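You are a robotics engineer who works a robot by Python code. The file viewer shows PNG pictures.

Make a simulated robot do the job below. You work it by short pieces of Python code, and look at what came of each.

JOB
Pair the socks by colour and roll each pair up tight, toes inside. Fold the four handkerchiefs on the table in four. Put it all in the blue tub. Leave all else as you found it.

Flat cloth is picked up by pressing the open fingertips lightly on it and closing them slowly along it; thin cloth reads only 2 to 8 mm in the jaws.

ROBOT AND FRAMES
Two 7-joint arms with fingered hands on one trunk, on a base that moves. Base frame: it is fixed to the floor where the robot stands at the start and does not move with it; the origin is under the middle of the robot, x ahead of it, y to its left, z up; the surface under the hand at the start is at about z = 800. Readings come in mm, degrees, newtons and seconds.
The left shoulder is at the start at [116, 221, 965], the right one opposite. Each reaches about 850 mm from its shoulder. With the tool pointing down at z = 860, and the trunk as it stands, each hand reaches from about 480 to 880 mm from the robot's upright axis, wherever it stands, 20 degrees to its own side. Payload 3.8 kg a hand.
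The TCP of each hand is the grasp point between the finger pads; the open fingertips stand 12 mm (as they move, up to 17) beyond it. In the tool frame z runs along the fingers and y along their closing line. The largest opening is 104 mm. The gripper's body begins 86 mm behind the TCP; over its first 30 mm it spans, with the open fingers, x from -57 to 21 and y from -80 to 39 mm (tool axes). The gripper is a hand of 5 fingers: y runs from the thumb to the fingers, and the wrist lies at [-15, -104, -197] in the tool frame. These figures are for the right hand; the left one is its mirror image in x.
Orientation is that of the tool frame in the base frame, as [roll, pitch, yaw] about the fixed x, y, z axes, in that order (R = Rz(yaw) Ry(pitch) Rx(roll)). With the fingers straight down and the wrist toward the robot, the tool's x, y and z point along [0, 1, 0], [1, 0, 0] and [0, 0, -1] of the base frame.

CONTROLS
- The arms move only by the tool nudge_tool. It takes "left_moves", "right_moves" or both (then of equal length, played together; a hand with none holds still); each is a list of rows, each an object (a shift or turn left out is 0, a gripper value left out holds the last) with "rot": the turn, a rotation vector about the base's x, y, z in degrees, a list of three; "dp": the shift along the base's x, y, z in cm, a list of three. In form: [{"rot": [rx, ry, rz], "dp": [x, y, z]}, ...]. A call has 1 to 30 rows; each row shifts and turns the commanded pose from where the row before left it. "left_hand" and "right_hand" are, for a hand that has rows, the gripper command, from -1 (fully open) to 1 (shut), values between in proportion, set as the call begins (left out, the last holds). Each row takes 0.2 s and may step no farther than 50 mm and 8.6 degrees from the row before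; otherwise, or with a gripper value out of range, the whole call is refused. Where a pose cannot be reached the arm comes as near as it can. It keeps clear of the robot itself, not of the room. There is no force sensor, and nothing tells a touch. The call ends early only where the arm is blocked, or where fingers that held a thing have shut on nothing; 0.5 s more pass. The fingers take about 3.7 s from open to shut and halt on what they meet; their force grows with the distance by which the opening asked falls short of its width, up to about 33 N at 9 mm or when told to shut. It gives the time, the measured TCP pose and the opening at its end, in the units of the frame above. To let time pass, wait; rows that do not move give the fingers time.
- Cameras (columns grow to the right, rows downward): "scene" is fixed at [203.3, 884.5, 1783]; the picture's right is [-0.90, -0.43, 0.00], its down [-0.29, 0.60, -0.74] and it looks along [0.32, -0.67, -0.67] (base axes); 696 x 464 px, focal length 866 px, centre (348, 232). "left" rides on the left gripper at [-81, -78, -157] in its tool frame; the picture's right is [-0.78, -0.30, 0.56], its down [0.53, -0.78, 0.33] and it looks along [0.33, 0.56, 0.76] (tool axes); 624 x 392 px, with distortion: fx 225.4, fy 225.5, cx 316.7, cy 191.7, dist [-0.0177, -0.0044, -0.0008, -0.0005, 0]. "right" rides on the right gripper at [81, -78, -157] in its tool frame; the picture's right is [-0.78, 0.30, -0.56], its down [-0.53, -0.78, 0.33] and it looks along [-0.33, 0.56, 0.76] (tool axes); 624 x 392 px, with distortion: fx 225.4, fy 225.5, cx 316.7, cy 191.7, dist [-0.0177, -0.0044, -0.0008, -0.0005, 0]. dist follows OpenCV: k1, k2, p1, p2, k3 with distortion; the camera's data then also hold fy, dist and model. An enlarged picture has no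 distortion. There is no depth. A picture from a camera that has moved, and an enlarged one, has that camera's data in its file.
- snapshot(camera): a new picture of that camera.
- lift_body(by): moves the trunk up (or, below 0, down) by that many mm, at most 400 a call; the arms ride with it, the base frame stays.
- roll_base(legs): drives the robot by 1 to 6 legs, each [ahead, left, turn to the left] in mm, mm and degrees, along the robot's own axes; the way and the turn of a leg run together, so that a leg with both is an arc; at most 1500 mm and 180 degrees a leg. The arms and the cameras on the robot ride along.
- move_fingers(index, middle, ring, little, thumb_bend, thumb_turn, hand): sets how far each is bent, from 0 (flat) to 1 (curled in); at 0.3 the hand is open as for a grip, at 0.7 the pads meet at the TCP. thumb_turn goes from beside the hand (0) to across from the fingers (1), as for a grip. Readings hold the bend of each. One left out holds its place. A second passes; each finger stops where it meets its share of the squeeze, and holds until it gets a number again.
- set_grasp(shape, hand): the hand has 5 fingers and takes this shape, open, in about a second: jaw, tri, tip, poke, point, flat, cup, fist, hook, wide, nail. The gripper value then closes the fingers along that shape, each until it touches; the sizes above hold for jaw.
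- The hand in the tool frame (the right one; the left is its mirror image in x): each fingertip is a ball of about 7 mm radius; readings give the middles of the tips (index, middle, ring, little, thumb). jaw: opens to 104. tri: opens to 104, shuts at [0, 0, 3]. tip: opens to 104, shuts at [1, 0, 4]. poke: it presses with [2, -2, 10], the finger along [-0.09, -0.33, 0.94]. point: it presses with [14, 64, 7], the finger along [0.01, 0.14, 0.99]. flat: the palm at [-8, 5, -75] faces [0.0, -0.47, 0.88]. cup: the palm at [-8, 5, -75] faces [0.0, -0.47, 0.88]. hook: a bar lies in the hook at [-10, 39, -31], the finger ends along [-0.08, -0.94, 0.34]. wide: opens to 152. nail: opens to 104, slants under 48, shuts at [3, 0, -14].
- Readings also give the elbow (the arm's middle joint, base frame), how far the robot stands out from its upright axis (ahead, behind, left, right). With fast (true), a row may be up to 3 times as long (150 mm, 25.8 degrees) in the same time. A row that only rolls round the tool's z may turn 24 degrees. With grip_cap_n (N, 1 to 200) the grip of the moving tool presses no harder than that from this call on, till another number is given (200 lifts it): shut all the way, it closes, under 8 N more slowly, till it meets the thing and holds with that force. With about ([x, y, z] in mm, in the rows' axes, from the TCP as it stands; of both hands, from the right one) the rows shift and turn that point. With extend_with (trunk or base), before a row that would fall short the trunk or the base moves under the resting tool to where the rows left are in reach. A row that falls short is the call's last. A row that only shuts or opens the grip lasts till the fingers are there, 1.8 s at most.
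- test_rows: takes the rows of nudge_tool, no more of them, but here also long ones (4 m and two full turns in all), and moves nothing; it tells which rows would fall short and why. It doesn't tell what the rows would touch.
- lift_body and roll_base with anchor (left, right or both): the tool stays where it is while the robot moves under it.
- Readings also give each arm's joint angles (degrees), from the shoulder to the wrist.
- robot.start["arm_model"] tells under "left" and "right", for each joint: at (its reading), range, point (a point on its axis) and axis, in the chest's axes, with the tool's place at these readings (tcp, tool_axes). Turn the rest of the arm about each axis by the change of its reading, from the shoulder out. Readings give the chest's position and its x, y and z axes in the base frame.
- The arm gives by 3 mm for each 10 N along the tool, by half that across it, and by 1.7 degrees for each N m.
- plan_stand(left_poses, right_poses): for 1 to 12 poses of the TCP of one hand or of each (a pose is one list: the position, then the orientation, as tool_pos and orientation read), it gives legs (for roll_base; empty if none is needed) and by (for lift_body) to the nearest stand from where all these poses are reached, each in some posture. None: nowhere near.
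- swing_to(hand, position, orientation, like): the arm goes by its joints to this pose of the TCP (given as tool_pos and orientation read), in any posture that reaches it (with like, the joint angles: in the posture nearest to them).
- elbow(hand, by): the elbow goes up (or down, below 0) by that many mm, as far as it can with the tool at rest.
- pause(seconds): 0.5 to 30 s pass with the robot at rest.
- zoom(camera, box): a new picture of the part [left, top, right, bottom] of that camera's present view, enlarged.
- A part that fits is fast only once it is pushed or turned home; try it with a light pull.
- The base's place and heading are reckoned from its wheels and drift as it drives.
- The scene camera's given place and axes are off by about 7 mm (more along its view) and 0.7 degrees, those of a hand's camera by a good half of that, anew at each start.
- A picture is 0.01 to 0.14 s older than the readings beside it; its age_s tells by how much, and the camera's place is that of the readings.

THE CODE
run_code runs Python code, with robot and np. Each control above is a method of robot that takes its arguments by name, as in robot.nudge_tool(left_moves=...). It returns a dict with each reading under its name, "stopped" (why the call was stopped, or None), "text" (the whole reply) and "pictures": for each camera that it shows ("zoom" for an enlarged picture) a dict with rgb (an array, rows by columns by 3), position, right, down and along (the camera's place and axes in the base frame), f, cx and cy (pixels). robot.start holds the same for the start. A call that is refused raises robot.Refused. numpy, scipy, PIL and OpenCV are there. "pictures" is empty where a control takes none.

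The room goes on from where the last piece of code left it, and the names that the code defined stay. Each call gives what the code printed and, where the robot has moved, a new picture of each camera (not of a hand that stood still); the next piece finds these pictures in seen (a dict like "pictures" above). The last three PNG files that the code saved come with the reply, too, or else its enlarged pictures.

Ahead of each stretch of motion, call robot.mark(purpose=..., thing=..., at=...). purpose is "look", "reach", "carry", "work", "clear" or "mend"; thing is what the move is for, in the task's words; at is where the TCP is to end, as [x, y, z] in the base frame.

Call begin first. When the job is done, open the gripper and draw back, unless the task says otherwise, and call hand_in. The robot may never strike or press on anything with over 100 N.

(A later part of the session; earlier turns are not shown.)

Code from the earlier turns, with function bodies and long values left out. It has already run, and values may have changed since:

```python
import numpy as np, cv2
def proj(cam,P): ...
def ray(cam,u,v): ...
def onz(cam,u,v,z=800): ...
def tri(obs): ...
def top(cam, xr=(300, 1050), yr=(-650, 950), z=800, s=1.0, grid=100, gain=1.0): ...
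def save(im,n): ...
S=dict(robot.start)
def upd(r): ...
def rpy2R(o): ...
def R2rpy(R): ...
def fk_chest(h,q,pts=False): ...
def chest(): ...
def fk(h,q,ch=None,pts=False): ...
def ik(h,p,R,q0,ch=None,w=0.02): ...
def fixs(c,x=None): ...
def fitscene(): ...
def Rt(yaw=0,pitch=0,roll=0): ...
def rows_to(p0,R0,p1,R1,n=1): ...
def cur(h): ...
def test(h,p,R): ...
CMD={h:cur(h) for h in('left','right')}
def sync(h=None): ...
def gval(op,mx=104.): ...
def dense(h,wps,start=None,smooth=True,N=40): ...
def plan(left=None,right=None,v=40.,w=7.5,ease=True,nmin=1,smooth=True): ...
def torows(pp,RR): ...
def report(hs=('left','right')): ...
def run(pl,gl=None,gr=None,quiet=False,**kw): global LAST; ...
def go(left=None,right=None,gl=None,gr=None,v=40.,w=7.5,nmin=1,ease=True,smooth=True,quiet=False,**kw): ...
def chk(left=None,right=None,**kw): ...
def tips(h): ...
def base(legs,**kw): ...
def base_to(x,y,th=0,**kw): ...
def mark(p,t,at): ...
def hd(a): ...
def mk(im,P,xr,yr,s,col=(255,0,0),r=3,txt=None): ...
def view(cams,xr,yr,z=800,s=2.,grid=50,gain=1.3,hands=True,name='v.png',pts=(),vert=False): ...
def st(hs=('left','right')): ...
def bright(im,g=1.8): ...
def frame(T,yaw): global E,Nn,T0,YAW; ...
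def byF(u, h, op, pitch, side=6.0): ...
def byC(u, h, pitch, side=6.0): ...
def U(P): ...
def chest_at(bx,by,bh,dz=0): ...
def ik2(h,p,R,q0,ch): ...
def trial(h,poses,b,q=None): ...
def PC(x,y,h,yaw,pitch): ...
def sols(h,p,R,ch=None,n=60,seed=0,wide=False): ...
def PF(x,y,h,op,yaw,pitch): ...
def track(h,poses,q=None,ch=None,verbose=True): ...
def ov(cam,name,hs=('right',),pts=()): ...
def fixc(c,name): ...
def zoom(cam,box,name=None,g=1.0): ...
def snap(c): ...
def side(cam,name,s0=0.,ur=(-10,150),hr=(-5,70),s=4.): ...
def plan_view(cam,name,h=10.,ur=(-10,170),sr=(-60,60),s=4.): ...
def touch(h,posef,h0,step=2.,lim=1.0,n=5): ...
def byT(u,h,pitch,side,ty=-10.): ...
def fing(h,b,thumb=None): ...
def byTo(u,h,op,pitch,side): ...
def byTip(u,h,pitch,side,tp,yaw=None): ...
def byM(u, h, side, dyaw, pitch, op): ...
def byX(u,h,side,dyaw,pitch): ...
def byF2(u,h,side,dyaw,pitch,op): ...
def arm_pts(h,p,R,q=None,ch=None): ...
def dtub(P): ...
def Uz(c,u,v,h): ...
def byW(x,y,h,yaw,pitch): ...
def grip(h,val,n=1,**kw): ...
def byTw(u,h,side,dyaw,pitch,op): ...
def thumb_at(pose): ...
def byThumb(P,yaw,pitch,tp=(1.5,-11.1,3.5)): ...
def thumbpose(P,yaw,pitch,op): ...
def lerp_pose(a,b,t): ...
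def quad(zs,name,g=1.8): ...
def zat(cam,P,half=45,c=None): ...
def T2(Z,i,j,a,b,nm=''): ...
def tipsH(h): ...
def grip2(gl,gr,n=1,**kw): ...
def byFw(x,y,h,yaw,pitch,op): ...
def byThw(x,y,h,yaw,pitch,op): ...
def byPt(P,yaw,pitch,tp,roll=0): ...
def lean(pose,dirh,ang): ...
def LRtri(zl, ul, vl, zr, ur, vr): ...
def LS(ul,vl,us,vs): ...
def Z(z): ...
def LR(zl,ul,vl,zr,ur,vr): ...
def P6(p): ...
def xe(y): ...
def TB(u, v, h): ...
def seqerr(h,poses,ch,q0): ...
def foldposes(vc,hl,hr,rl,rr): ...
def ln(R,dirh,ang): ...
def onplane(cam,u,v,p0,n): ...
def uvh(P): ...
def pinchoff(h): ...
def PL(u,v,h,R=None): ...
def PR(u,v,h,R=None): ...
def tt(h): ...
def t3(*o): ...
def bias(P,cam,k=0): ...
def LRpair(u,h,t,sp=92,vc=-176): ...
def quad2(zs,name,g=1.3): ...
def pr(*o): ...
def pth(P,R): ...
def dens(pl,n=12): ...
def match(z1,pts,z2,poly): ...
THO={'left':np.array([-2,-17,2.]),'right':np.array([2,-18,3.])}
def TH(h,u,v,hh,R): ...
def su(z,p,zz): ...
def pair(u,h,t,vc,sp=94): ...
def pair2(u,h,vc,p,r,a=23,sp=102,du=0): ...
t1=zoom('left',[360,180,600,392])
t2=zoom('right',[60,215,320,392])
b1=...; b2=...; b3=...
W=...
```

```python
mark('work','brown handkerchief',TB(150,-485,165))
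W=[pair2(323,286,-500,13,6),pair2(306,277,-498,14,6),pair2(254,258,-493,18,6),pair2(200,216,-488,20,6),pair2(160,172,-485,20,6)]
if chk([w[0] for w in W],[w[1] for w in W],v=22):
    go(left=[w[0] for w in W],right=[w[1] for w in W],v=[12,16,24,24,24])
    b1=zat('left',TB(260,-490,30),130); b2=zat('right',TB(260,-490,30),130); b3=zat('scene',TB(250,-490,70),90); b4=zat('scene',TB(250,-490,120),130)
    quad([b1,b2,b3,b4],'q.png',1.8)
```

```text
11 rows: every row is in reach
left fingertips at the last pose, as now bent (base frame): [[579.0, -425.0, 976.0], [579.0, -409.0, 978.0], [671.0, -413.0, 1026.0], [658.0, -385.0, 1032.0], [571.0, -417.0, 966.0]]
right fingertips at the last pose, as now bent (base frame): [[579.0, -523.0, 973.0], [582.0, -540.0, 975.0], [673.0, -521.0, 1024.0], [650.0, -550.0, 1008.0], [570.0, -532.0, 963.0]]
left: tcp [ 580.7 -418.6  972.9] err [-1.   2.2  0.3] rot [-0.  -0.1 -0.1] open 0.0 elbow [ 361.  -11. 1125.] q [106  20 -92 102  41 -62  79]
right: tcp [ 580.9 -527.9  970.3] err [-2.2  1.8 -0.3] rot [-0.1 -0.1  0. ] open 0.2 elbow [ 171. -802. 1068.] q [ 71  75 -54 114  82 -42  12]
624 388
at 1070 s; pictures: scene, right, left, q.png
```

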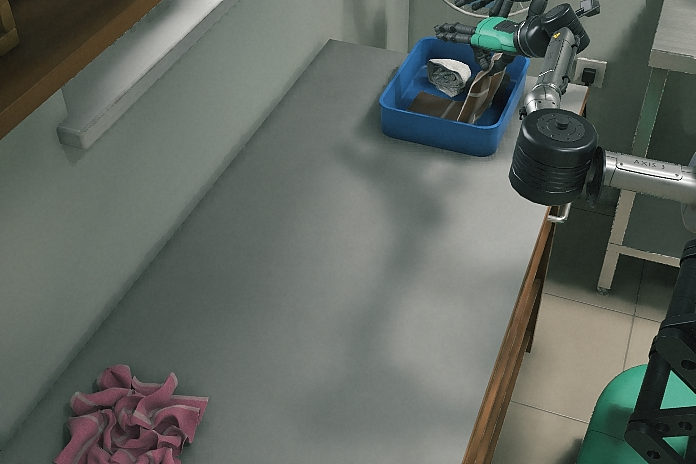

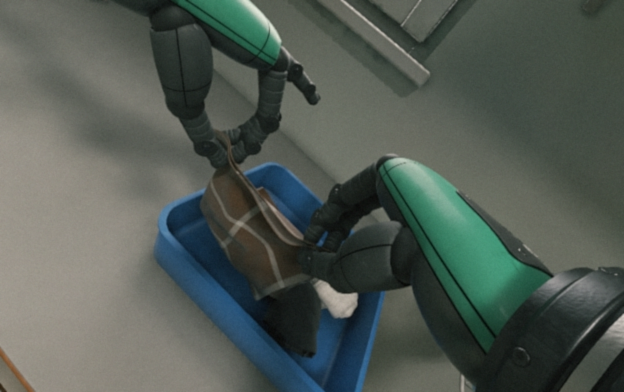

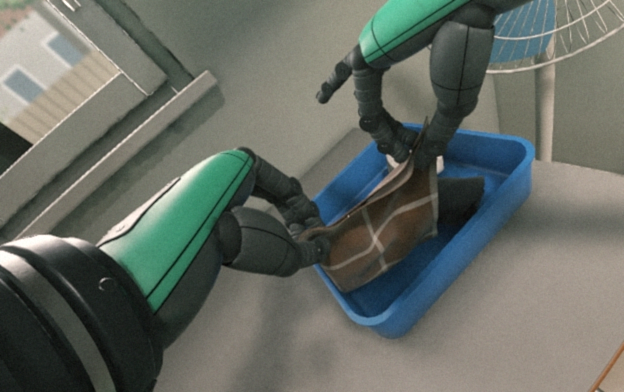

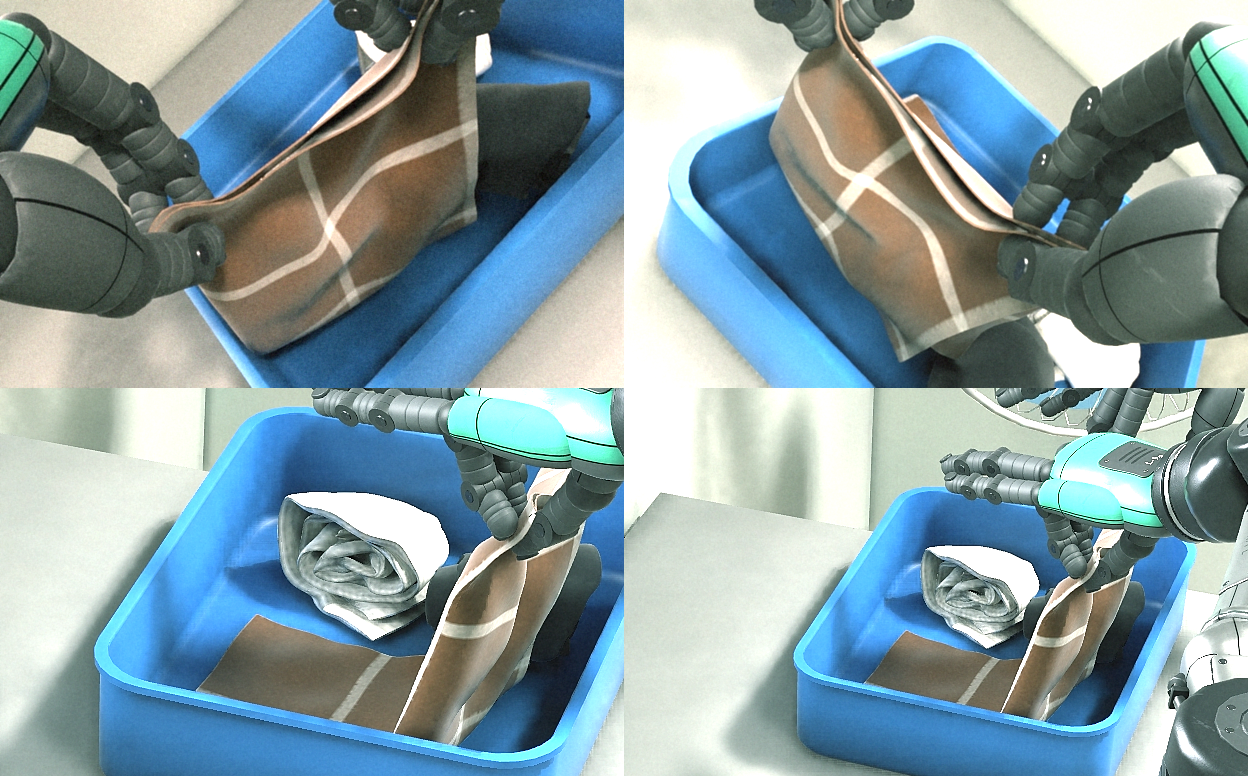

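```python
print([su(b3,p,807).tolist() for p in [(258,227),(228,262),(198,301),(385,268),(340,328),(425,268)]])
print('right cam corner',su(b2,(295,96),812),su(b2,(325,140),807))
print('rim far',su(b3,(115,262),865),su(b3,(235,45),865),'rim left',su(b3,(150,298),865),su(b3,(480,355),865))
print('right cam rim far',su(b2,(350,62),865),su(b2,(430,140),865),'left',su(b2,(110,135),865),su(b2,(290,55),865))
print('mid stripe', t3((b1,352,300),(b2,203,232)), t3((b1,468,215),(b2,275,352)))
```

```text
[[320.0, -568.0, 10.0], [324.0, -531.0, 10.0], [327.0, -491.0, 10.0], [246.0, -555.0, 10.0], [252.0, -494.0, 10.0], [227.0, -563.0, 10.0]]
right cam corner [ 331. -416.   15.] [ 324. -459.   10.]
rim far [ 350. -427.   68.] [ 362. -647.   68.] rim left [ 324. -404.   68.] [ 162. -415.   68.]
right cam rim far [ 344. -433.   68.] [ 344. -520.   68.] left [ 160. -407.   68.] [ 300. -407.   68.]
mid stripe (array([ 201.1, -459.5,    0.9]), np.float64(1.2)) (array([ 180.4, -541.5,    6.4]), np.float64(2.8))
at 1070 s; pictures: none, as the robot has not moved
```

```python
mark('work','brown handkerchief',TB(306,-488,40))
W=[pair2(142,141,-486,20,6),pair2(180,131,-487,18,6),pair2(235,108,-488,14,6),pair2(280,75,-488,11,6),pair2(304,44,-488,9,6)]
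if chk([w[0] for w in W],[w[1] for w in W],v=20):
    go(left=[w[0] for w in W],right=[w[1] for w in W],v=[18,20,22,20,14])
    b1=zat('left',TB(260,-490,30),130); b2=zat('right',TB(260,-490,30),130); b3=zat('scene',TB(250,-490,50),80); b4=zat('left',TB(306,-490,30),70)
    quad([b1,b2,b3,b4],'q.png',1.8)
```

```text
13 rows: every row is in reach
left fingertips at the last pose, as now bent (base frame): [[724.0, -418.0, 846.0], [724.0, -402.0, 850.0], [824.0, -409.0, 880.0], [812.0, -381.0, 890.0], [714.0, -410.0, 839.0]]
right fingertips at the last pose, as now bent (base frame): [[723.0, -515.0, 845.0], [727.0, -532.0, 848.0], [825.0, -510.0, 879.0], [800.0, -540.0, 869.0], [712.0, -525.0, 837.0]]
left: tcp [ 725.  -412.6  844.3] err [-1.1  1.1  0.7] rot [-0.1 -0.3 -0.2] open 0.0 elbow [ 367. -115. 1062.] q [ 94   0 -93  47  62 -41  42]
right: tcp [ 726.4 -521.1  843.8] err [-0.8  1.2  0.8] rot [-0.1 -0.5  0.1] open 0.2 elbow [ 303. -694. 1014.] q [ 77  40 -61  64  82 -48 -12]
624 388
at 1073 s; pictures: scene, right, left, q.png
```

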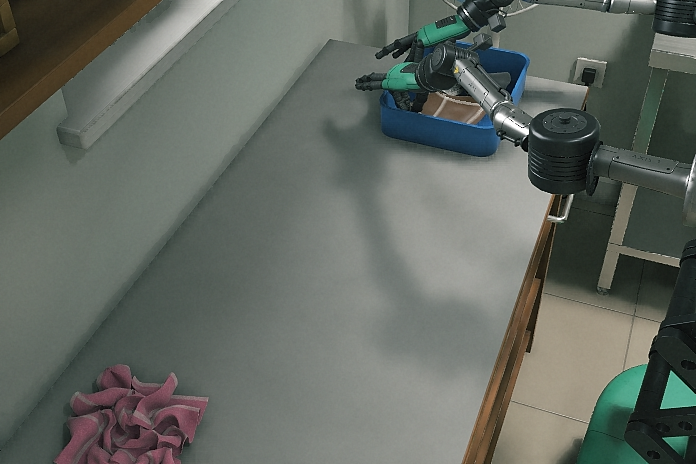

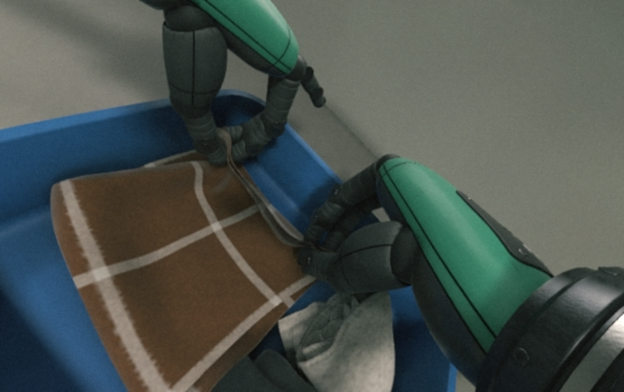

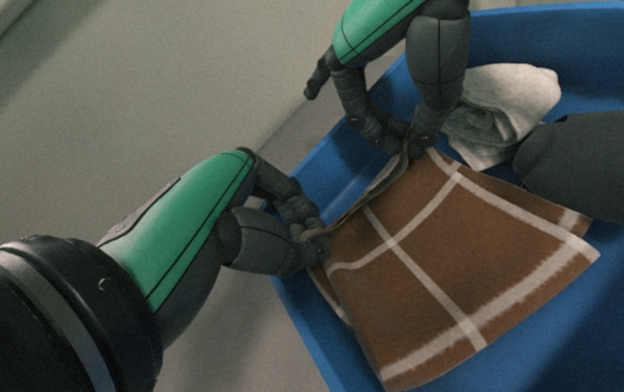

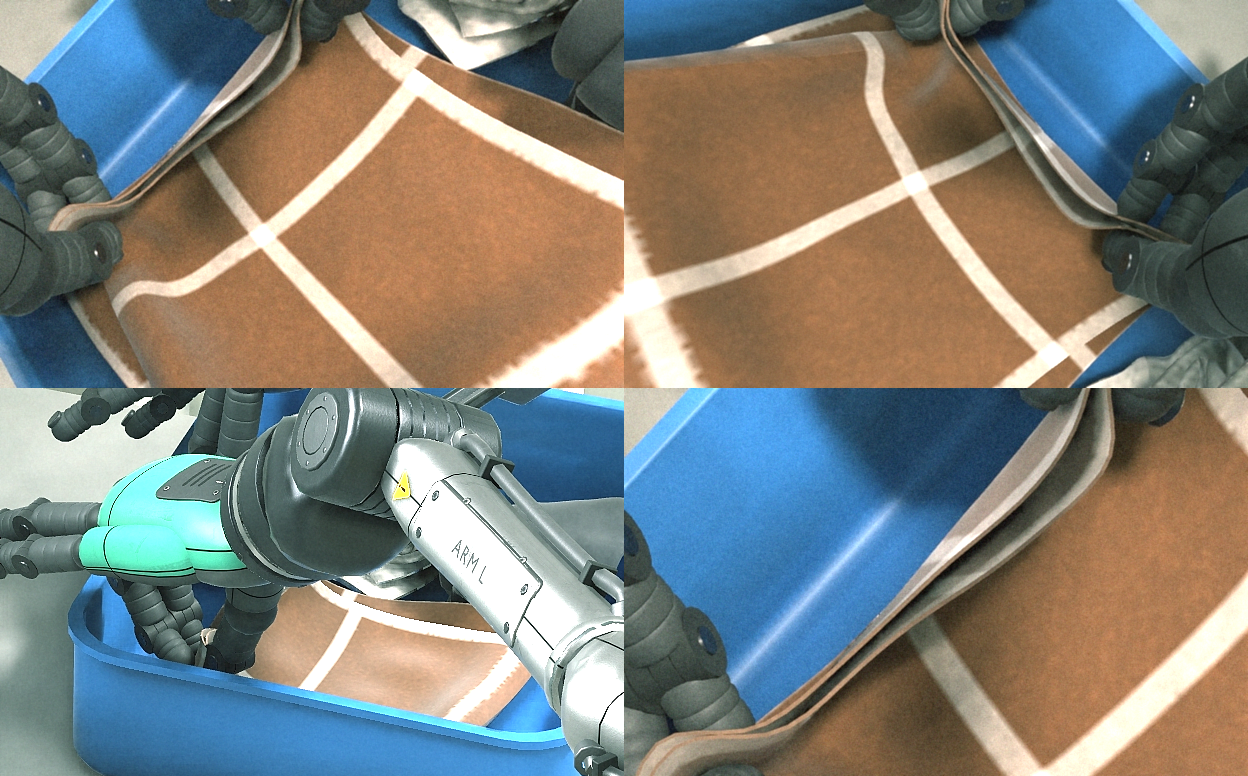

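```python
print('top cross',t3((b1,262,237),(b2,293,182)),'mid cross',t3((snap('left'),467,330),(snap('right'),99,276)))
print('top stripe ends',t3((b1,412,80),(b2,432,355)), su(b2,(243,36),797+25))
print('bottom stripe left end',su(b2,(135,42),797+12),su(b1,(150,388),797+12))
print('far floor line',su(b4,(130,315),805),su(b4,(270,118),805))
for h in ('left','right'): print(np.round([uvh(p) for p in tips(h)]).tolist())
```

```text
top cross (array([ 275. , -473.5,   -8.1]), np.float64(3.1)) mid cross (array([ 193.2, -460. ,    3.4]), np.float64(4.5))
top stripe ends (array([ 272.5, -561.7,  -11.6]), np.float64(4.0)) [ 280. -425.   25.]
bottom stripe left end [ 255. -405.   12.] [ 263. -406.   12.]
far floor line [ 339. -446.    8.] [ 348. -505.    8.]
[[308.0, -440.0, 49.0], [310.0, -426.0, 53.0], [409.0, -439.0, 83.0], [398.0, -410.0, 93.0], [298.0, -431.0, 42.0]]
[[301.0, -536.0, 48.0], [304.0, -554.0, 51.0], [402.0, -539.0, 83.0], [377.0, -567.0, 74.0], [290.0, -545.0, 41.0]]
at 1073 s; pictures: none, as the robot has not moved
```

```python
cl=snap('left'); cr=snap('right')
for hh in (12,20,28):
    print(hh,'top cross',su(b1,(262,237),797+hh),su(b2,(293,182),797+hh),'scene',su(b3,(352,212),797+hh),'| L end',su(b1,(412,80),797+hh),'| mid',su(cl,(467,330),797+hh),su(cr,(99,276),797+hh))
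```

```text
12 top cross [ 269. -471.   12.] [ 263. -478.   12.] scene [ 269. -564.   12.] | L end [ 266. -550.   12.] | mid [ 197. -459.   12.] [ 188. -463.   12.]
20 top cross [ 266. -471.   20.] [ 260. -480.   20.] scene [ 266. -552.   20.] | L end [ 263. -546.   20.] | mid [ 197. -459.   20.] [ 188. -466.   20.]
28 top cross [ 262. -470.   28.] [ 256. -482.   28.] scene [ 263. -540.   28.] | L end [ 260. -541.   28.] | mid [ 196. -459.   28.] [ 188. -468.   28.]
at 1073 s; pictures: none, as the robot has not moved
```

```python
mark('clear','brown handkerchief',TB(285,-488,170))
for h in ('left','right'): upd(robot.move_fingers(index=.55,middle=.55,thumb_bend=.66,hand=h))
upd(robot.pause(seconds=0.6))
for h in ('left','right'): print(np.round([uvh(p) for p in tips(h)]).tolist())
q1=zat('left',TB(306,-490,30),110)
W=[pair2(304,66,-488,9,6),pair2(300,110,-488,9,6),pair2(280,170,-488,12,6,sp=112)]
go(left=[w[0] for w in W],right=[w[1] for w in W],v=[10,18,28])
b1=zat('left',TB(260,-485,15),90); b2=zat('right',TB(260,-485,15),90); b3=zat('scene',TB(250,-490,50),80)
quad([b1,b2,b3,q1],'q.png',1.8)
```

```text
[[331.0, -450.0, 48.0], [338.0, -435.0, 47.0], [409.0, -438.0, 83.0], [398.0, -409.0, 93.0], [298.0, -433.0, 42.0]]
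[[325.0, -528.0, 48.0], [332.0, -542.0, 46.0], [402.0, -539.0, 83.0], [379.0, -566.0, 77.0], [291.0, -546.0, 42.0]]
left: tcp [ 700.2 -408.7  970.3] err [-1.5  1.7  0.4] rot [-0.   0.1  0. ] open 23.6 elbow [ 370.  -72. 1126.] q [106   8 -91  64  64 -51  49]
right: tcp [ 701.9 -528.   969.3] err [-1.7  1.   0.4] rot [-0.1 -0.1 -0.2] open 24.2 elbow [ 288. -726. 1057.] q [ 85  48 -59  77  83 -57  -3]
624 388
at 1079 s; pictures: scene, right, left, q.png
```

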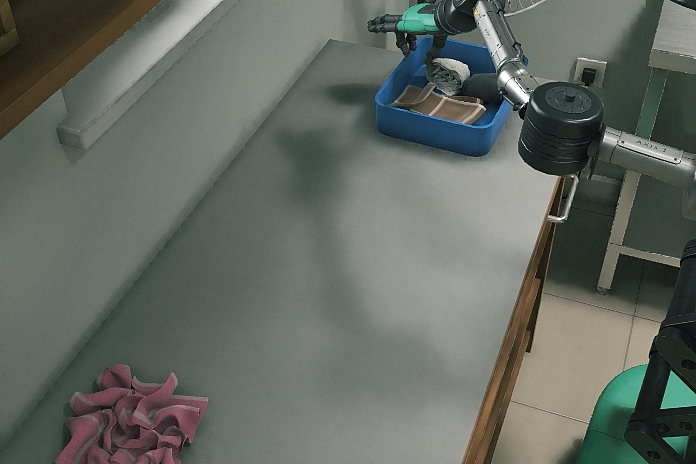

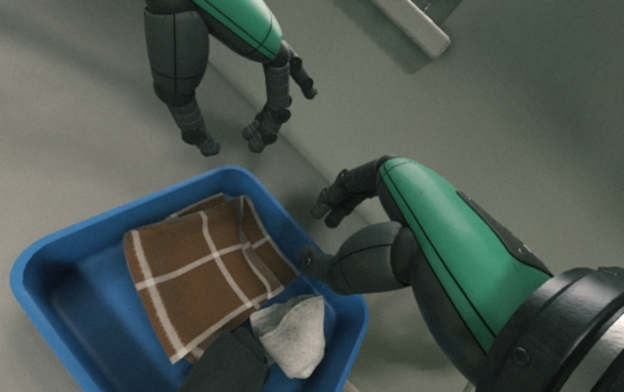

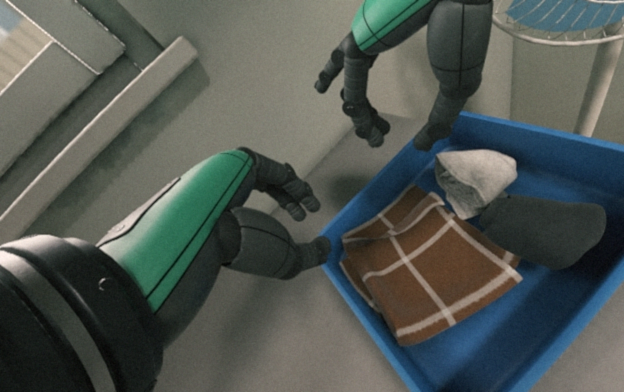

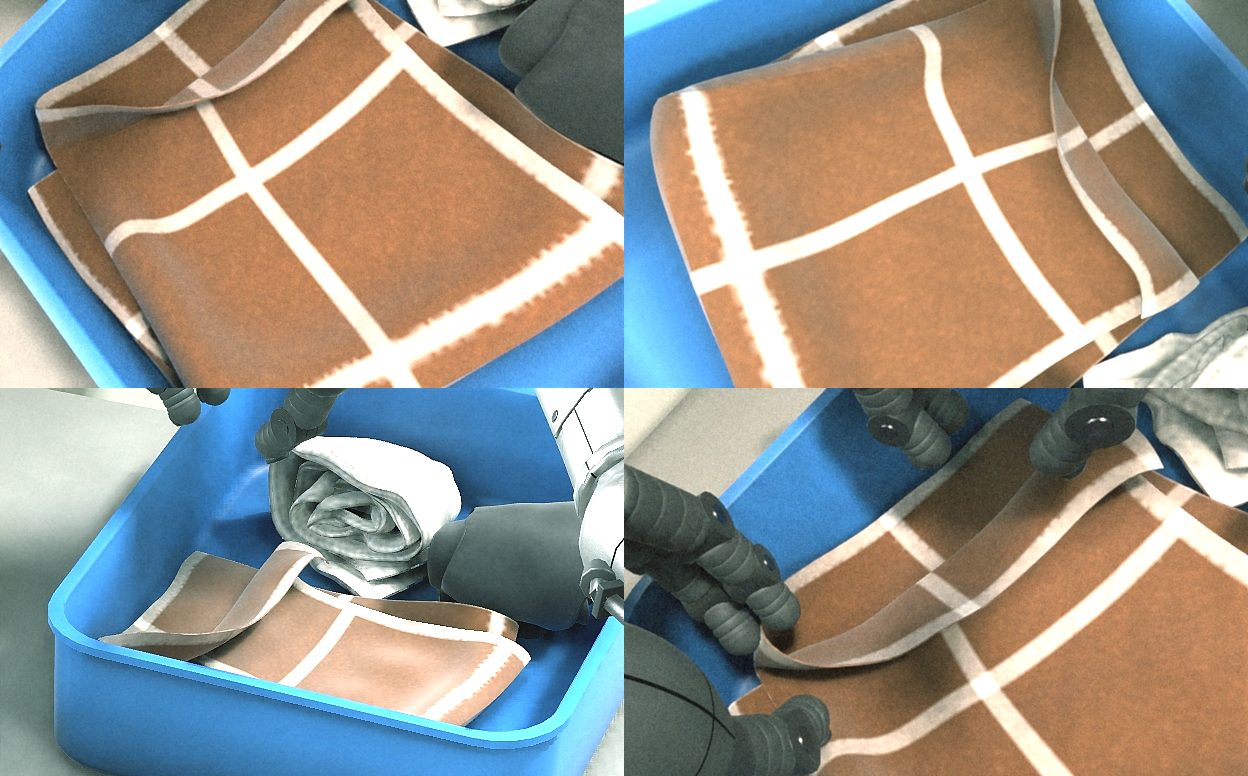

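```python
c1=zat('left',TB(300,-520,25),55); c2=zat('right',TB(300,-500,25),55); c3=zat('scene',TB(300,-500,25),45); zt=zoom('scene',[365,25,545,165])
quad([c1,c2,c3,zt],'q.png',1.8)
```

```text
624 388
at 1079 s; pictures: q.png
```

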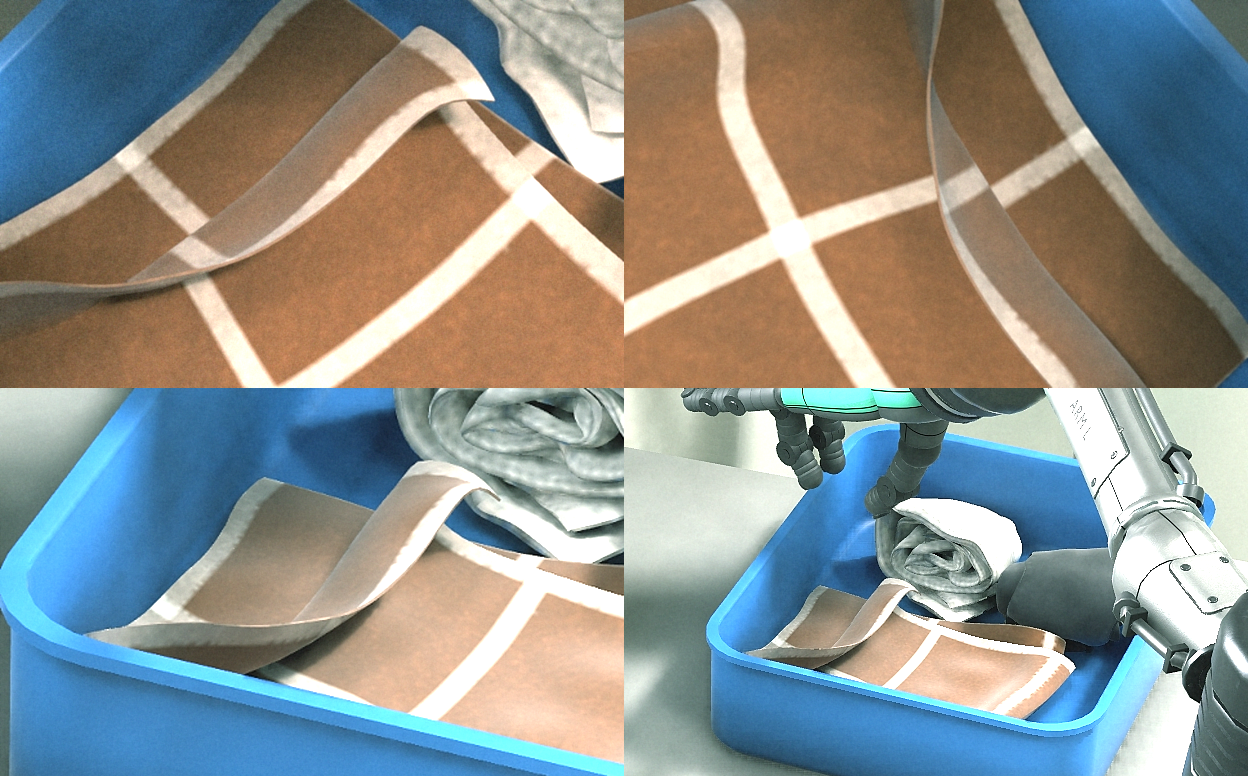

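```python
print('lip corner',t3((c1,493,99),(c3,497,110)))
print('lip stripe',t3((c1,185,268),(c2,320,215)))
print('2nd layer corner', t3((b2,612,262),(b2,612,262)) if False else su(c3,(265,90),797+14), su(c3,(160,222),797+20))
print('top cross end',t3((c1,530,200),(c3,535,195)))
print('rim inner far',su(zt,(97,240),865),su(zt,(225,62),865),'left',su(zt,(130,270),865),su(zt,(440,337),865),'near',su(zt,(488,318),865),su(zt,(572,140),865))
cl=snap('left'); cr=snap('right')
print('far wall L',su(cl,(335,243),865),su(cl,(400,160),865),' R',su(cr,(255,180),865),su(cr,(355,305),865))
print(match(c1,[(100,290),(250,255),(330,195),(400,130)],c3,[(90,245),(200,238),(330,228),(380,195),(430,150),(470,103),(497,110)]))
```

```text
lip corner (array([ 281.1, -559.9,   32.3]), np.float64(0.2))
lip stripe (array([ 337.6, -497.1,  -39.7]), np.float64(8.3))
2nd layer corner [ 349. -575.   14.] [ 352. -497.   20.]
top cross end (array([ 266.3, -548.6,   16.6]), np.float64(0.1))
rim inner far [ 363. -431.   68.] [ 358. -648.   68.] left [ 335. -409.   68.] [ 154. -409.   68.] near [ 134. -436.   68.] [ 134. -635.   68.]
far wall L [ 339. -428.   68.] [ 354. -574.   68.]  R [ 360. -441.   68.] [ 338. -660.   68.]
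[([732.0, -445.0, 841.0], 0.1), ([714.0, -475.0, 838.0], 0.1), ([713.0, -498.0, 835.0], 0.0), ([720.0, -525.0, 820.0], 0.1)]
at 1079 s; pictures: none, as the robot has not moved
```

```python
mark('work','brown handkerchief',TB(335,-535,30))
upd(robot.move_fingers(index=0.0,middle=0.0,hand='right'))
THO['right']=tt('right')[4]
Rs=Rt(18,26,3)
Lb=[(TB(235,-340,215),Rt(-20,20,0)),(TB(170,-250,240),Rt(-20,25,0))]
Rr=[TH('right',255,-535,110,Rs),TH('right',262,-535,60,Rs)]
if chk(Lb,Rr,v=22):
    go(left=Lb,right=Rr,v=22)
print(np.round([uvh(p) for p in tips('right')]).tolist())
quad([zat('right',TB(290,-520,25),90),zat('scene',TB(300,-500,45),60)],'q.png',1.8)
```

```text
12 rows: every row is in reach
left fingertips at the last pose, as now bent (base frame): [[593.0, -250.0, 1045.0], [600.0, -235.0, 1046.0], [656.0, -232.0, 1101.0], [641.0, -204.0, 1106.0], [562.0, -235.0, 1030.0]]
right fingertips at the last pose, as now bent (base frame): [[741.0, -490.0, 890.0], [748.0, -506.0, 885.0], [779.0, -522.0, 929.0], [756.0, -547.0, 915.0], [683.0, -515.0, 858.0]]
left: tcp [ 570.7 -235.9 1037.5] err [-2.   1.9  0.5] rot [ 0.3 -0.1  0. ] open 23.6 elbow [ 268.  135. 1147.] q [114  54 -91 124  48 -57  65]
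right: tcp [ 694.3 -513.9  866.2] err [-1.1  1.   0.5] rot [-0.2  0.1  0.1] open 101.6 elbow [ 242. -750. 1008.] q [ 67  55 -62  93  48 -30  29]
[[342.0, -504.0, 135.0], [357.0, -523.0, 132.0], [355.0, -548.0, 132.0], [332.0, -571.0, 119.0], [254.0, -523.0, 60.0]]
624 388
at 1083 s; pictures: scene, right, left, q.png
```

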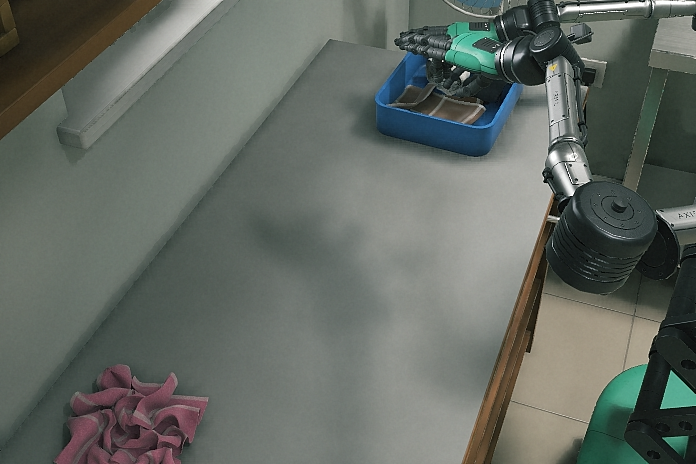

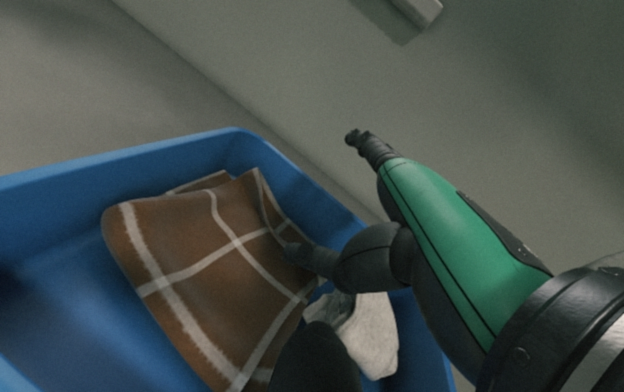

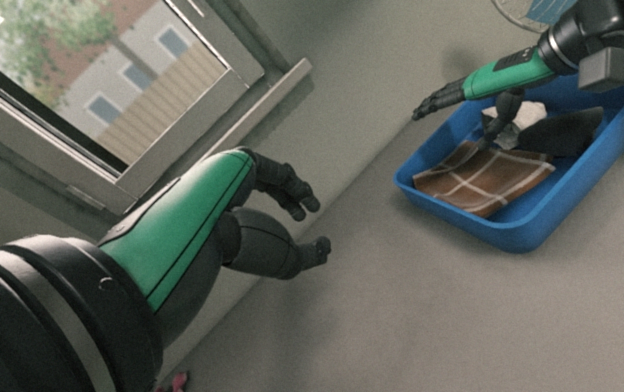

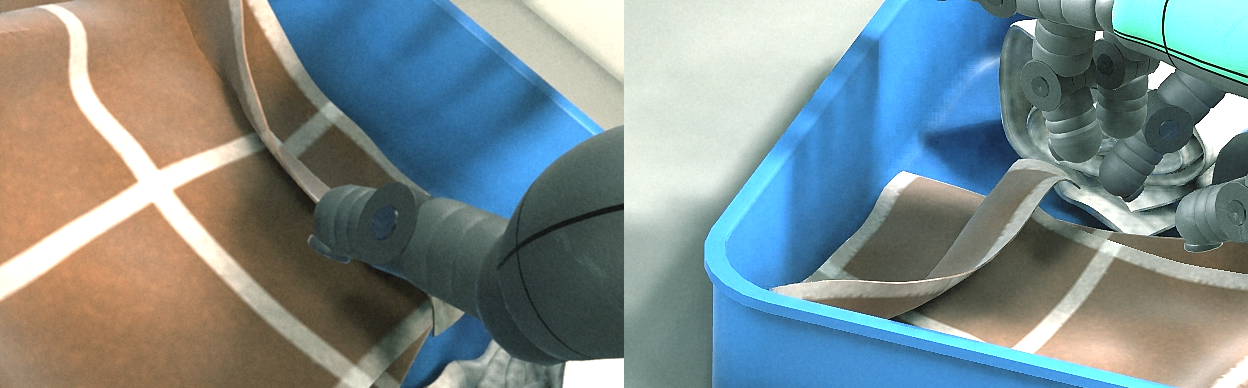

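```python
THO['right']=tt('right')[4]; print(THO['right'])
Rr=[TH('right',264,-528,34,Rs),TH('right',274,-528,27,Rs),TH('right',305,-528,27,Rs),TH('right',336,-528,30,Rs),TH('right',338,-526,55,Rs),TH('right',320,-515,120,Rs)]
if chk(None,Rr,v=14):
    go(right=Rr,v=[16,12,13,13,16,28])
quad([zat('right',TB(280,-500,20),110),zat('scene',TB(270,-500,35),60),zat('left',TB(270,-500,20),70)],'q.png',1.8)
```

```text
[ 14.  -17.    2.2]
15 rows: every row is in reach
right fingertips at the last pose, as now bent (base frame): [[826.0, -466.0, 991.0], [843.0, -483.0, 989.0], [843.0, -508.0, 989.0], [820.0, -533.0, 976.0], [740.0, -491.0, 917.0]]
right: tcp [ 758.6 -499.6  926.7] err [-1.1  1.4  0.9] rot [-0.  -0.2 -0.2] open 105.1 elbow [ 294. -713. 1034.] q [ 81  45 -66  78  60 -33  19]
624 388
at 1086 s; pictures: scene, right, q.png
```

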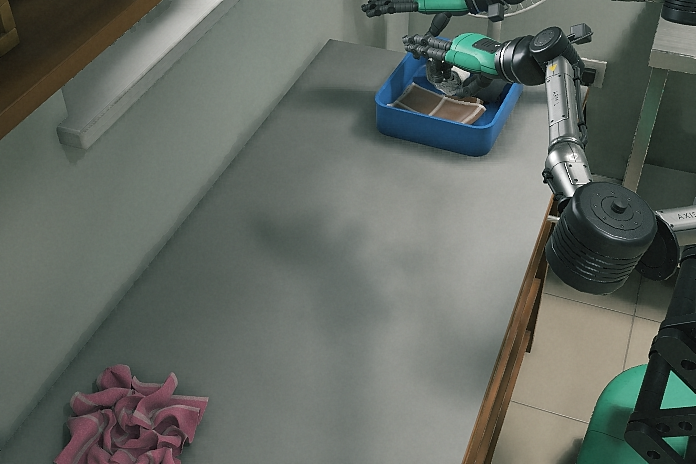

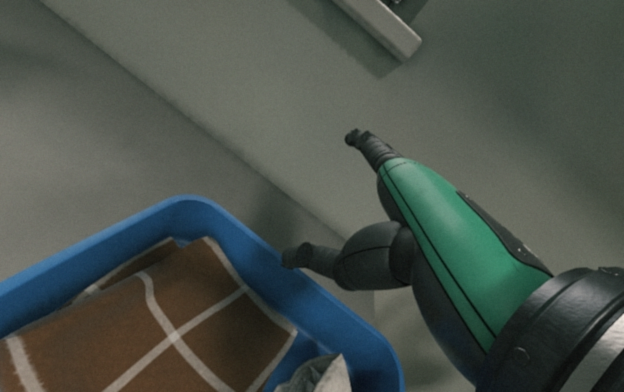

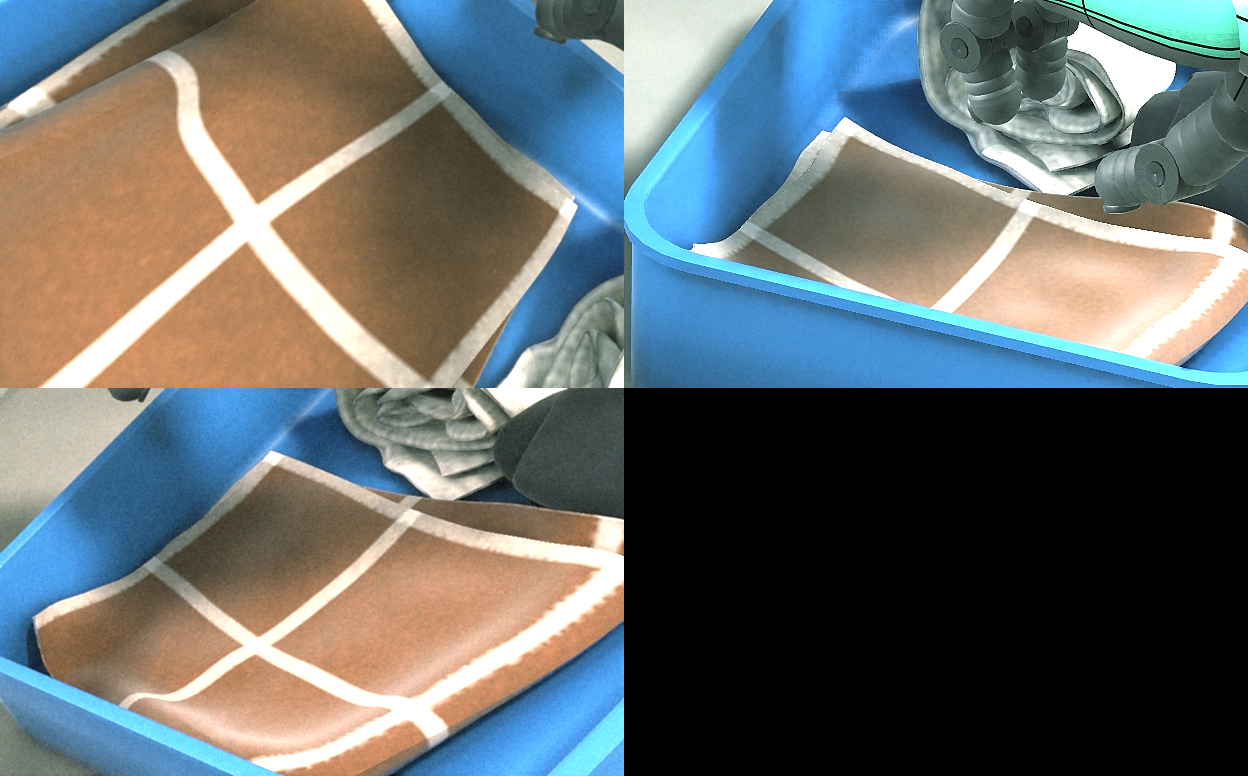

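```python
sp1=zoom('scene',[50,350,221,464]); save(bright(sp1['rgb'],2.0),'s.png')
sp2=zoom('scene',[120,360,220,427]); save(bright(sp2['rgb'],2.0),'s2.png')
```

```text
at 1086 s; pictures: s.png, s2.png
```

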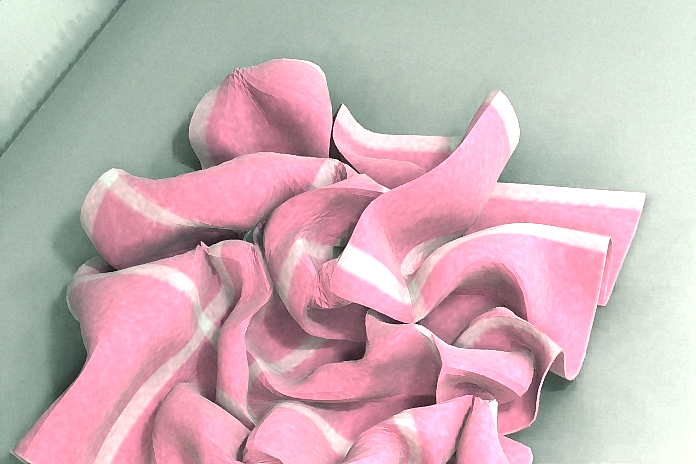

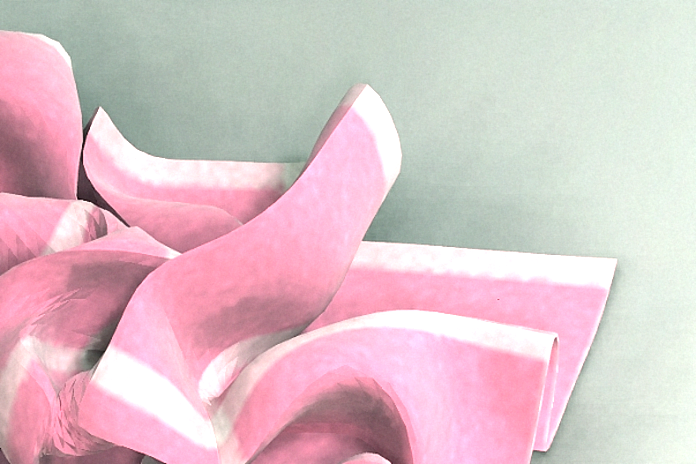

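```python
mark('reach','pink handkerchief',(650,240,1000))
L=[(np.array([600,-175,1020.]),Rt(-15,12,0))]; R=[(np.array([720,-470,985.]),Rt(16,20,0)),(np.array([610,-415,1005.]),Rt(15,12,0))]
L=[((CMD['left'][0]+L[0][0])/2,Rt(-18,18,0))]+L
if chk(L,R,v=35):
    go(left=L,right=R,v=35,gl=gval(50),gr=gval(50))
    base_to(35,340,0); sync('left'); sync('right'); report()
    p1=zat('left',[780,390,815],110); p2=zat('right',[780,390,815],110)
    save(np.concatenate([bright(p1['rgb'],1.8),bright(p2['rgb'],1.8)],1),'s.png')
```

```text
7 rows: every row is in reach
left fingertips at the last pose, as now bent (base frame): [[623.0, -186.0, 1023.0], [628.0, -170.0, 1023.0], [694.0, -164.0, 1065.0], [679.0, -139.0, 1075.0], [587.0, -172.0, 1016.0]]
right fingertips at the last pose, as now bent (base frame): [[691.0, -379.0, 1050.0], [707.0, -397.0, 1047.0], [704.0, -422.0, 1049.0], [678.0, -447.0, 1045.0], [585.0, -405.0, 997.0]]
left: tcp [ 599.  -172.9 1019.8] err [-1.   2.1 -0.2] rot [-0.2 -0.1 -0.1] open 50.6 elbow [ 265.  138. 1148.] q [115  55 -91 112  66 -61  50]
right: tcp [ 608.  -413.9 1005.8] err [-2.   1.1  0.8] rot [-0.2 -0.1 -0. ] open 50.5 elbow [ 294. -723. 1078.] q [ 92  48 -67 110  55 -72  46]
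base [24.0, 341.9, 1.8] None
left: tcp [ 605.6  487.3 1020.8] err [0. 0. 0.] rot [0. 0. 0.] open 50.6 elbow [ 263.  789. 1149.] q [115  55 -91 112  66 -62  50]
right: tcp [ 623.1  247.2 1006. ] err [0. 0. 0.] rot [0. 0. 0.] open 50.5 elbow [ 318.  -70. 1079.] q [ 92  48 -67 109  55 -72  45]
at 1091 s; pictures: scene, right, left, s.png
```

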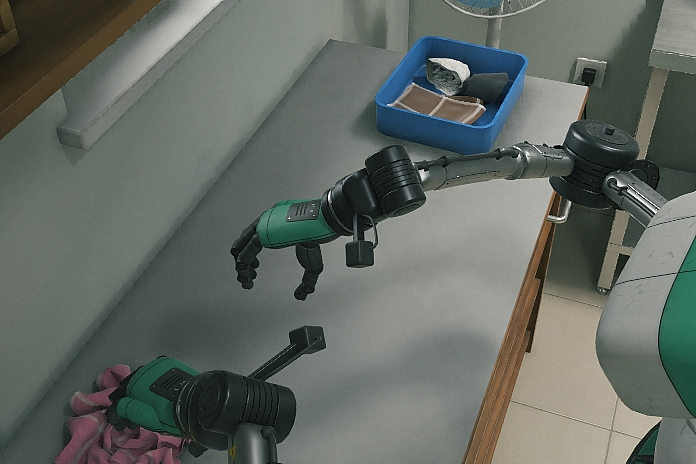

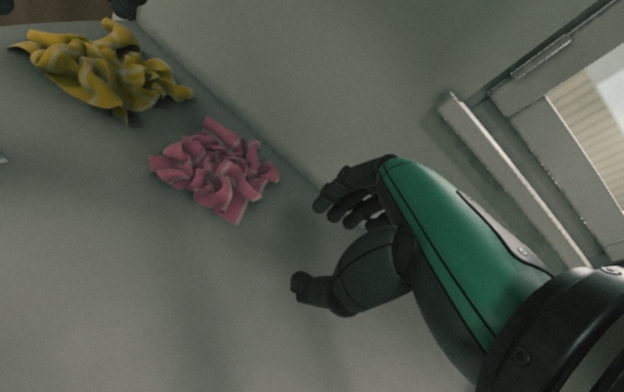

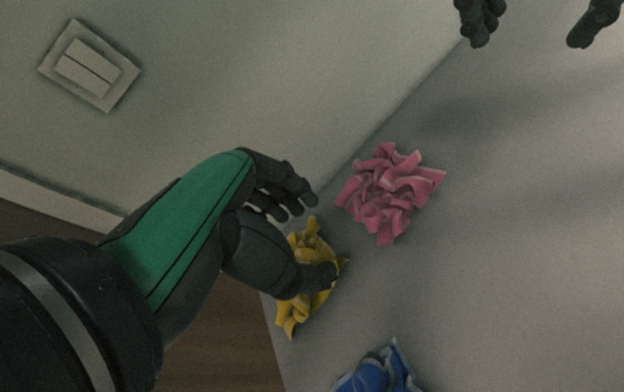

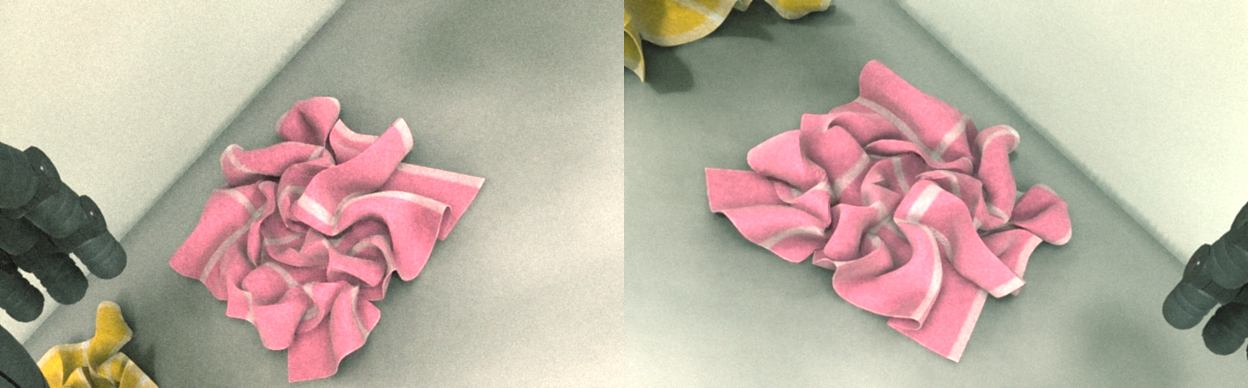

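```python
A=pr((p1,486,178),(p2,335,361)); B=pr((p1,289,381),(p2,81,168)); C=pr((p1,168,263),(p2,246,60)); print(A,B,C)
a1=zat('left',A[0]+[10,15,10],28); a2=zat('right',A[0]+[10,15,10],28); a3=zat('left',B[0]+[5,-15,5],28); a4=zat('right',B[0]+[5,-15,5],28)
quad([a1,a2,a3,a4],'q.png',2.0)
a5=zat('left',C[0]+[-10,-10,5],25); a6=zat('right',C[0]+[-10,-10,5],25); a7=zat('left',[870,310,815],25); a8=zat('right',[870,310,815],25)
quad([a5,a6,a7,a8],'q2.png',2.0)
```

```text
(array([722., 304., 779.]), np.float64(0.1)) (array([698., 485., 784.]), np.float64(1.2)) (array([828., 500., 810.]), np.float64(1.8))
624 388
624 388
at 1091 s; pictures: q.png, q2.png
```

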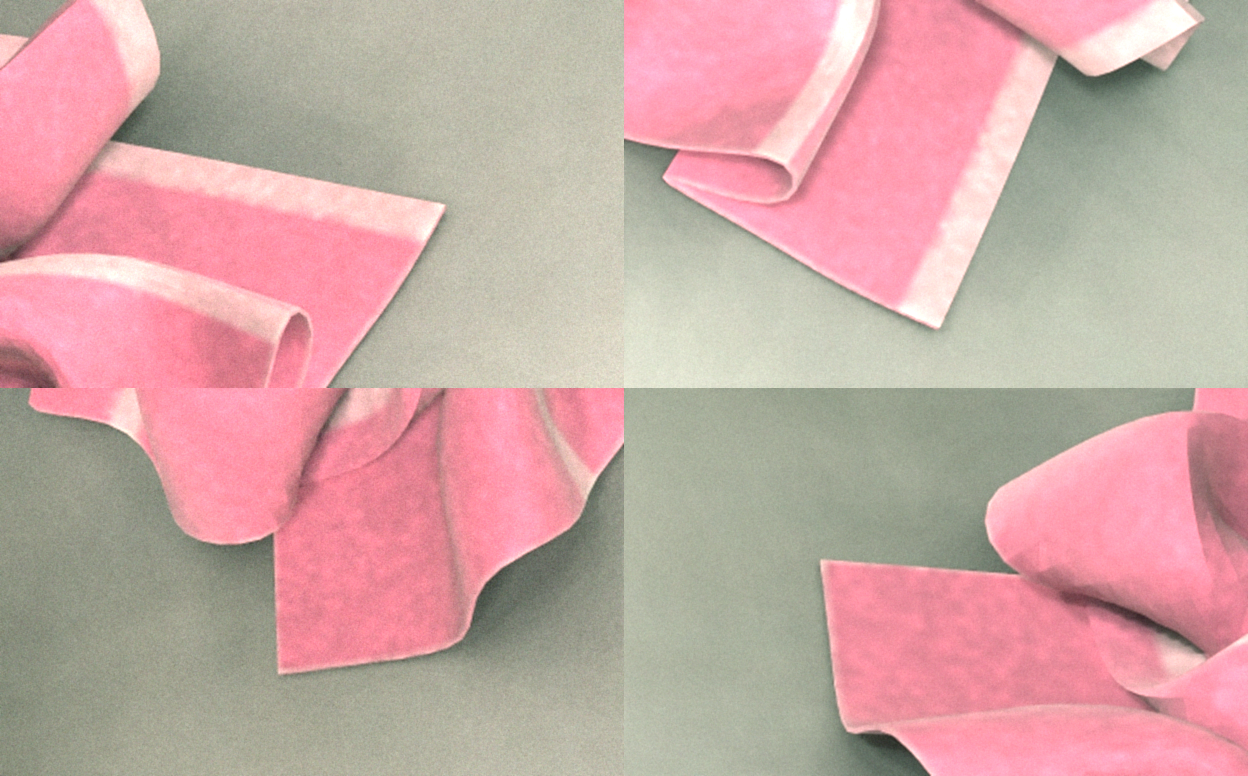

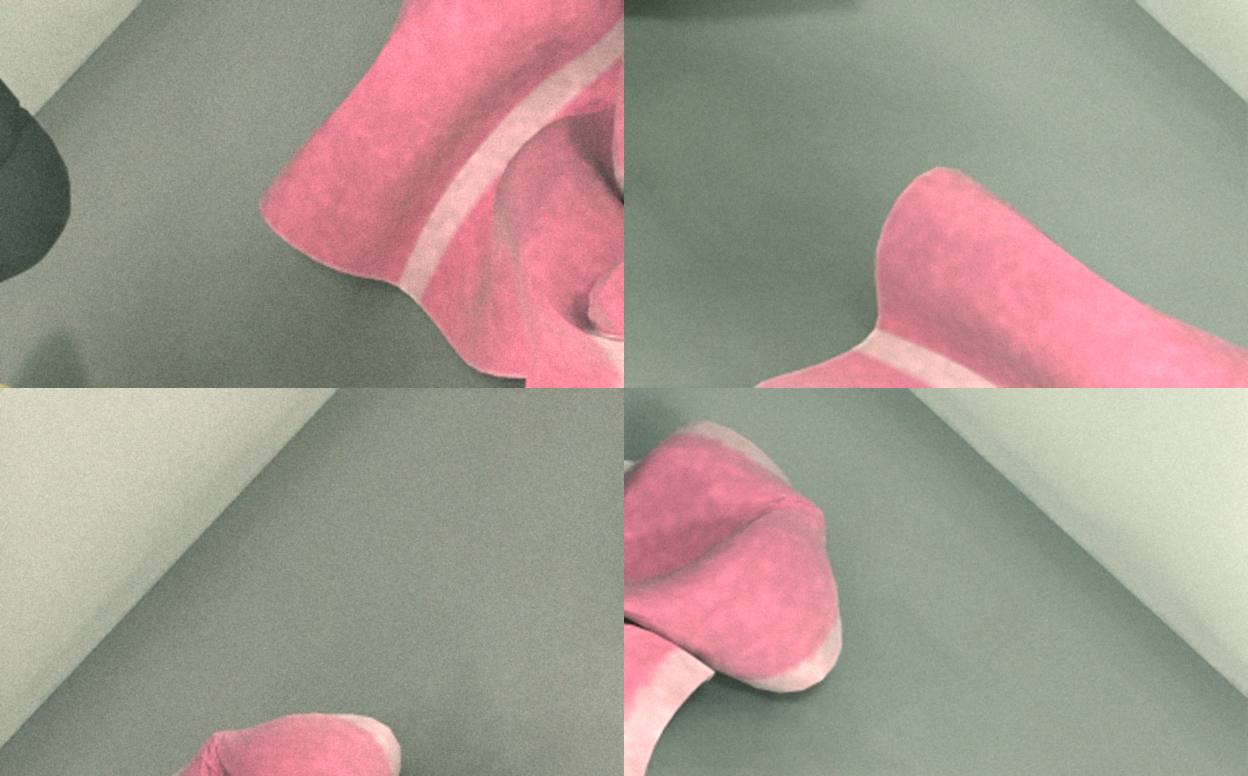

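```python
Z=799
print('A', su(a1,(445,205),Z), su(a2,(315,328),Z), su(sp1,(645,193),Z))
print(' A right edge', su(a1,(115,142),Z), su(a2,(432,55),Z), ' near edge', su(a1,(330,386),Z), su(a2,(42,178),Z))
print(' A pleat', t3((a1,298,312),(a2,165,165)))
print('B', su(a3,(279,285),Z), su(a4,(197,172),Z))
print(' B left edge', su(a3,(275,148),Z), su(a4,(395,187),Z), ' near edge', su(a3,(455,257),Z), su(a4,(222,340),Z))
print('rim seen to', su(snap('scene'),(465,463),797))
c,C=chest(); print(c, robot.start['arm_model']['left'][0] if isinstance(robot.start['arm_model']['left'],list) else list(robot.start['arm_model']['left'].keys()))
OP=np.array([2,-2,3.])
def PK(h,u,v,hh,R): 
    o=OP*np.array([1 if h=='right' else -1,1,1]); return (TB(u,v,hh)-R@o,R)
for b in [(-95,280,4),(-95,330,4),(-60,300,4),(-75,300,4)]:
    ch=chest_at(*b,0)
    eL,_=seqerr('left',[PK('left',365,440,60,Rt(-10,28,0)),PK('left',365,440,7,Rt(-10,28,0)),PK('left',200,410,7,Rt(-10,28,0)),PK('left',4,380,7,Rt(-10,28,0)),TH('left',-25,380,-30,Rt(-15,46,0))],ch,np.array(S['left_joint angles'],float))
    eR,_=seqerr('right',[PK('right',365,290,60,Rt(20,28,0)),PK('right',365,290,7,Rt(20,28,0)),PK('right',200,220,7,Rt(20,28,0)),PK('right',4,140,7,Rt(20,28,0)),TH('right',-25,140,-30,Rt(23,46,0))],ch,np.array(S['right_joint angles'],float))
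    print(b,np.round(eL,1),np.round(eR,1))
```

```text
A [345. 287.   2.] [344. 279.   2.] [357. 270.   2.]
 A right edge [397. 303.   2.] [398. 296.   2.]  near edge [337. 320.   2.] [334. 324.   2.]
 A pleat (array([348.8, 313.1,   2.8]), np.float64(0.2))
B [338. 459.   2.] [337. 452.   2.]
 B left edge [357. 444.   2.] [355. 438.   2.]  near edge [321. 436.   2.] [320. 430.   2.]
rim seen to [ -6. 239.  -0.]
[  50.3  338.8 1109.7] ['at', 'range', 'point', 'axis', 'slides', 'tcp', 'tool_axes']
(-95, 280, 4) [0. 0. 0. 0. 0.] [0.  2.3 0.  0.  0. ]
(-95, 330, 4) [0. 0. 0. 0. 0.] [0. 0. 0. 0. 0.]
(-60, 300, 4) [0. 0. 0. 0. 0.] [0.  0.  0.  0.1 0. ]
(-75, 300, 4) [0. 0. 0. 0. 0.] [0.  0.  0.  0.1 0. ]
at 1091 s; pictures: none, as the robot has not moved
```

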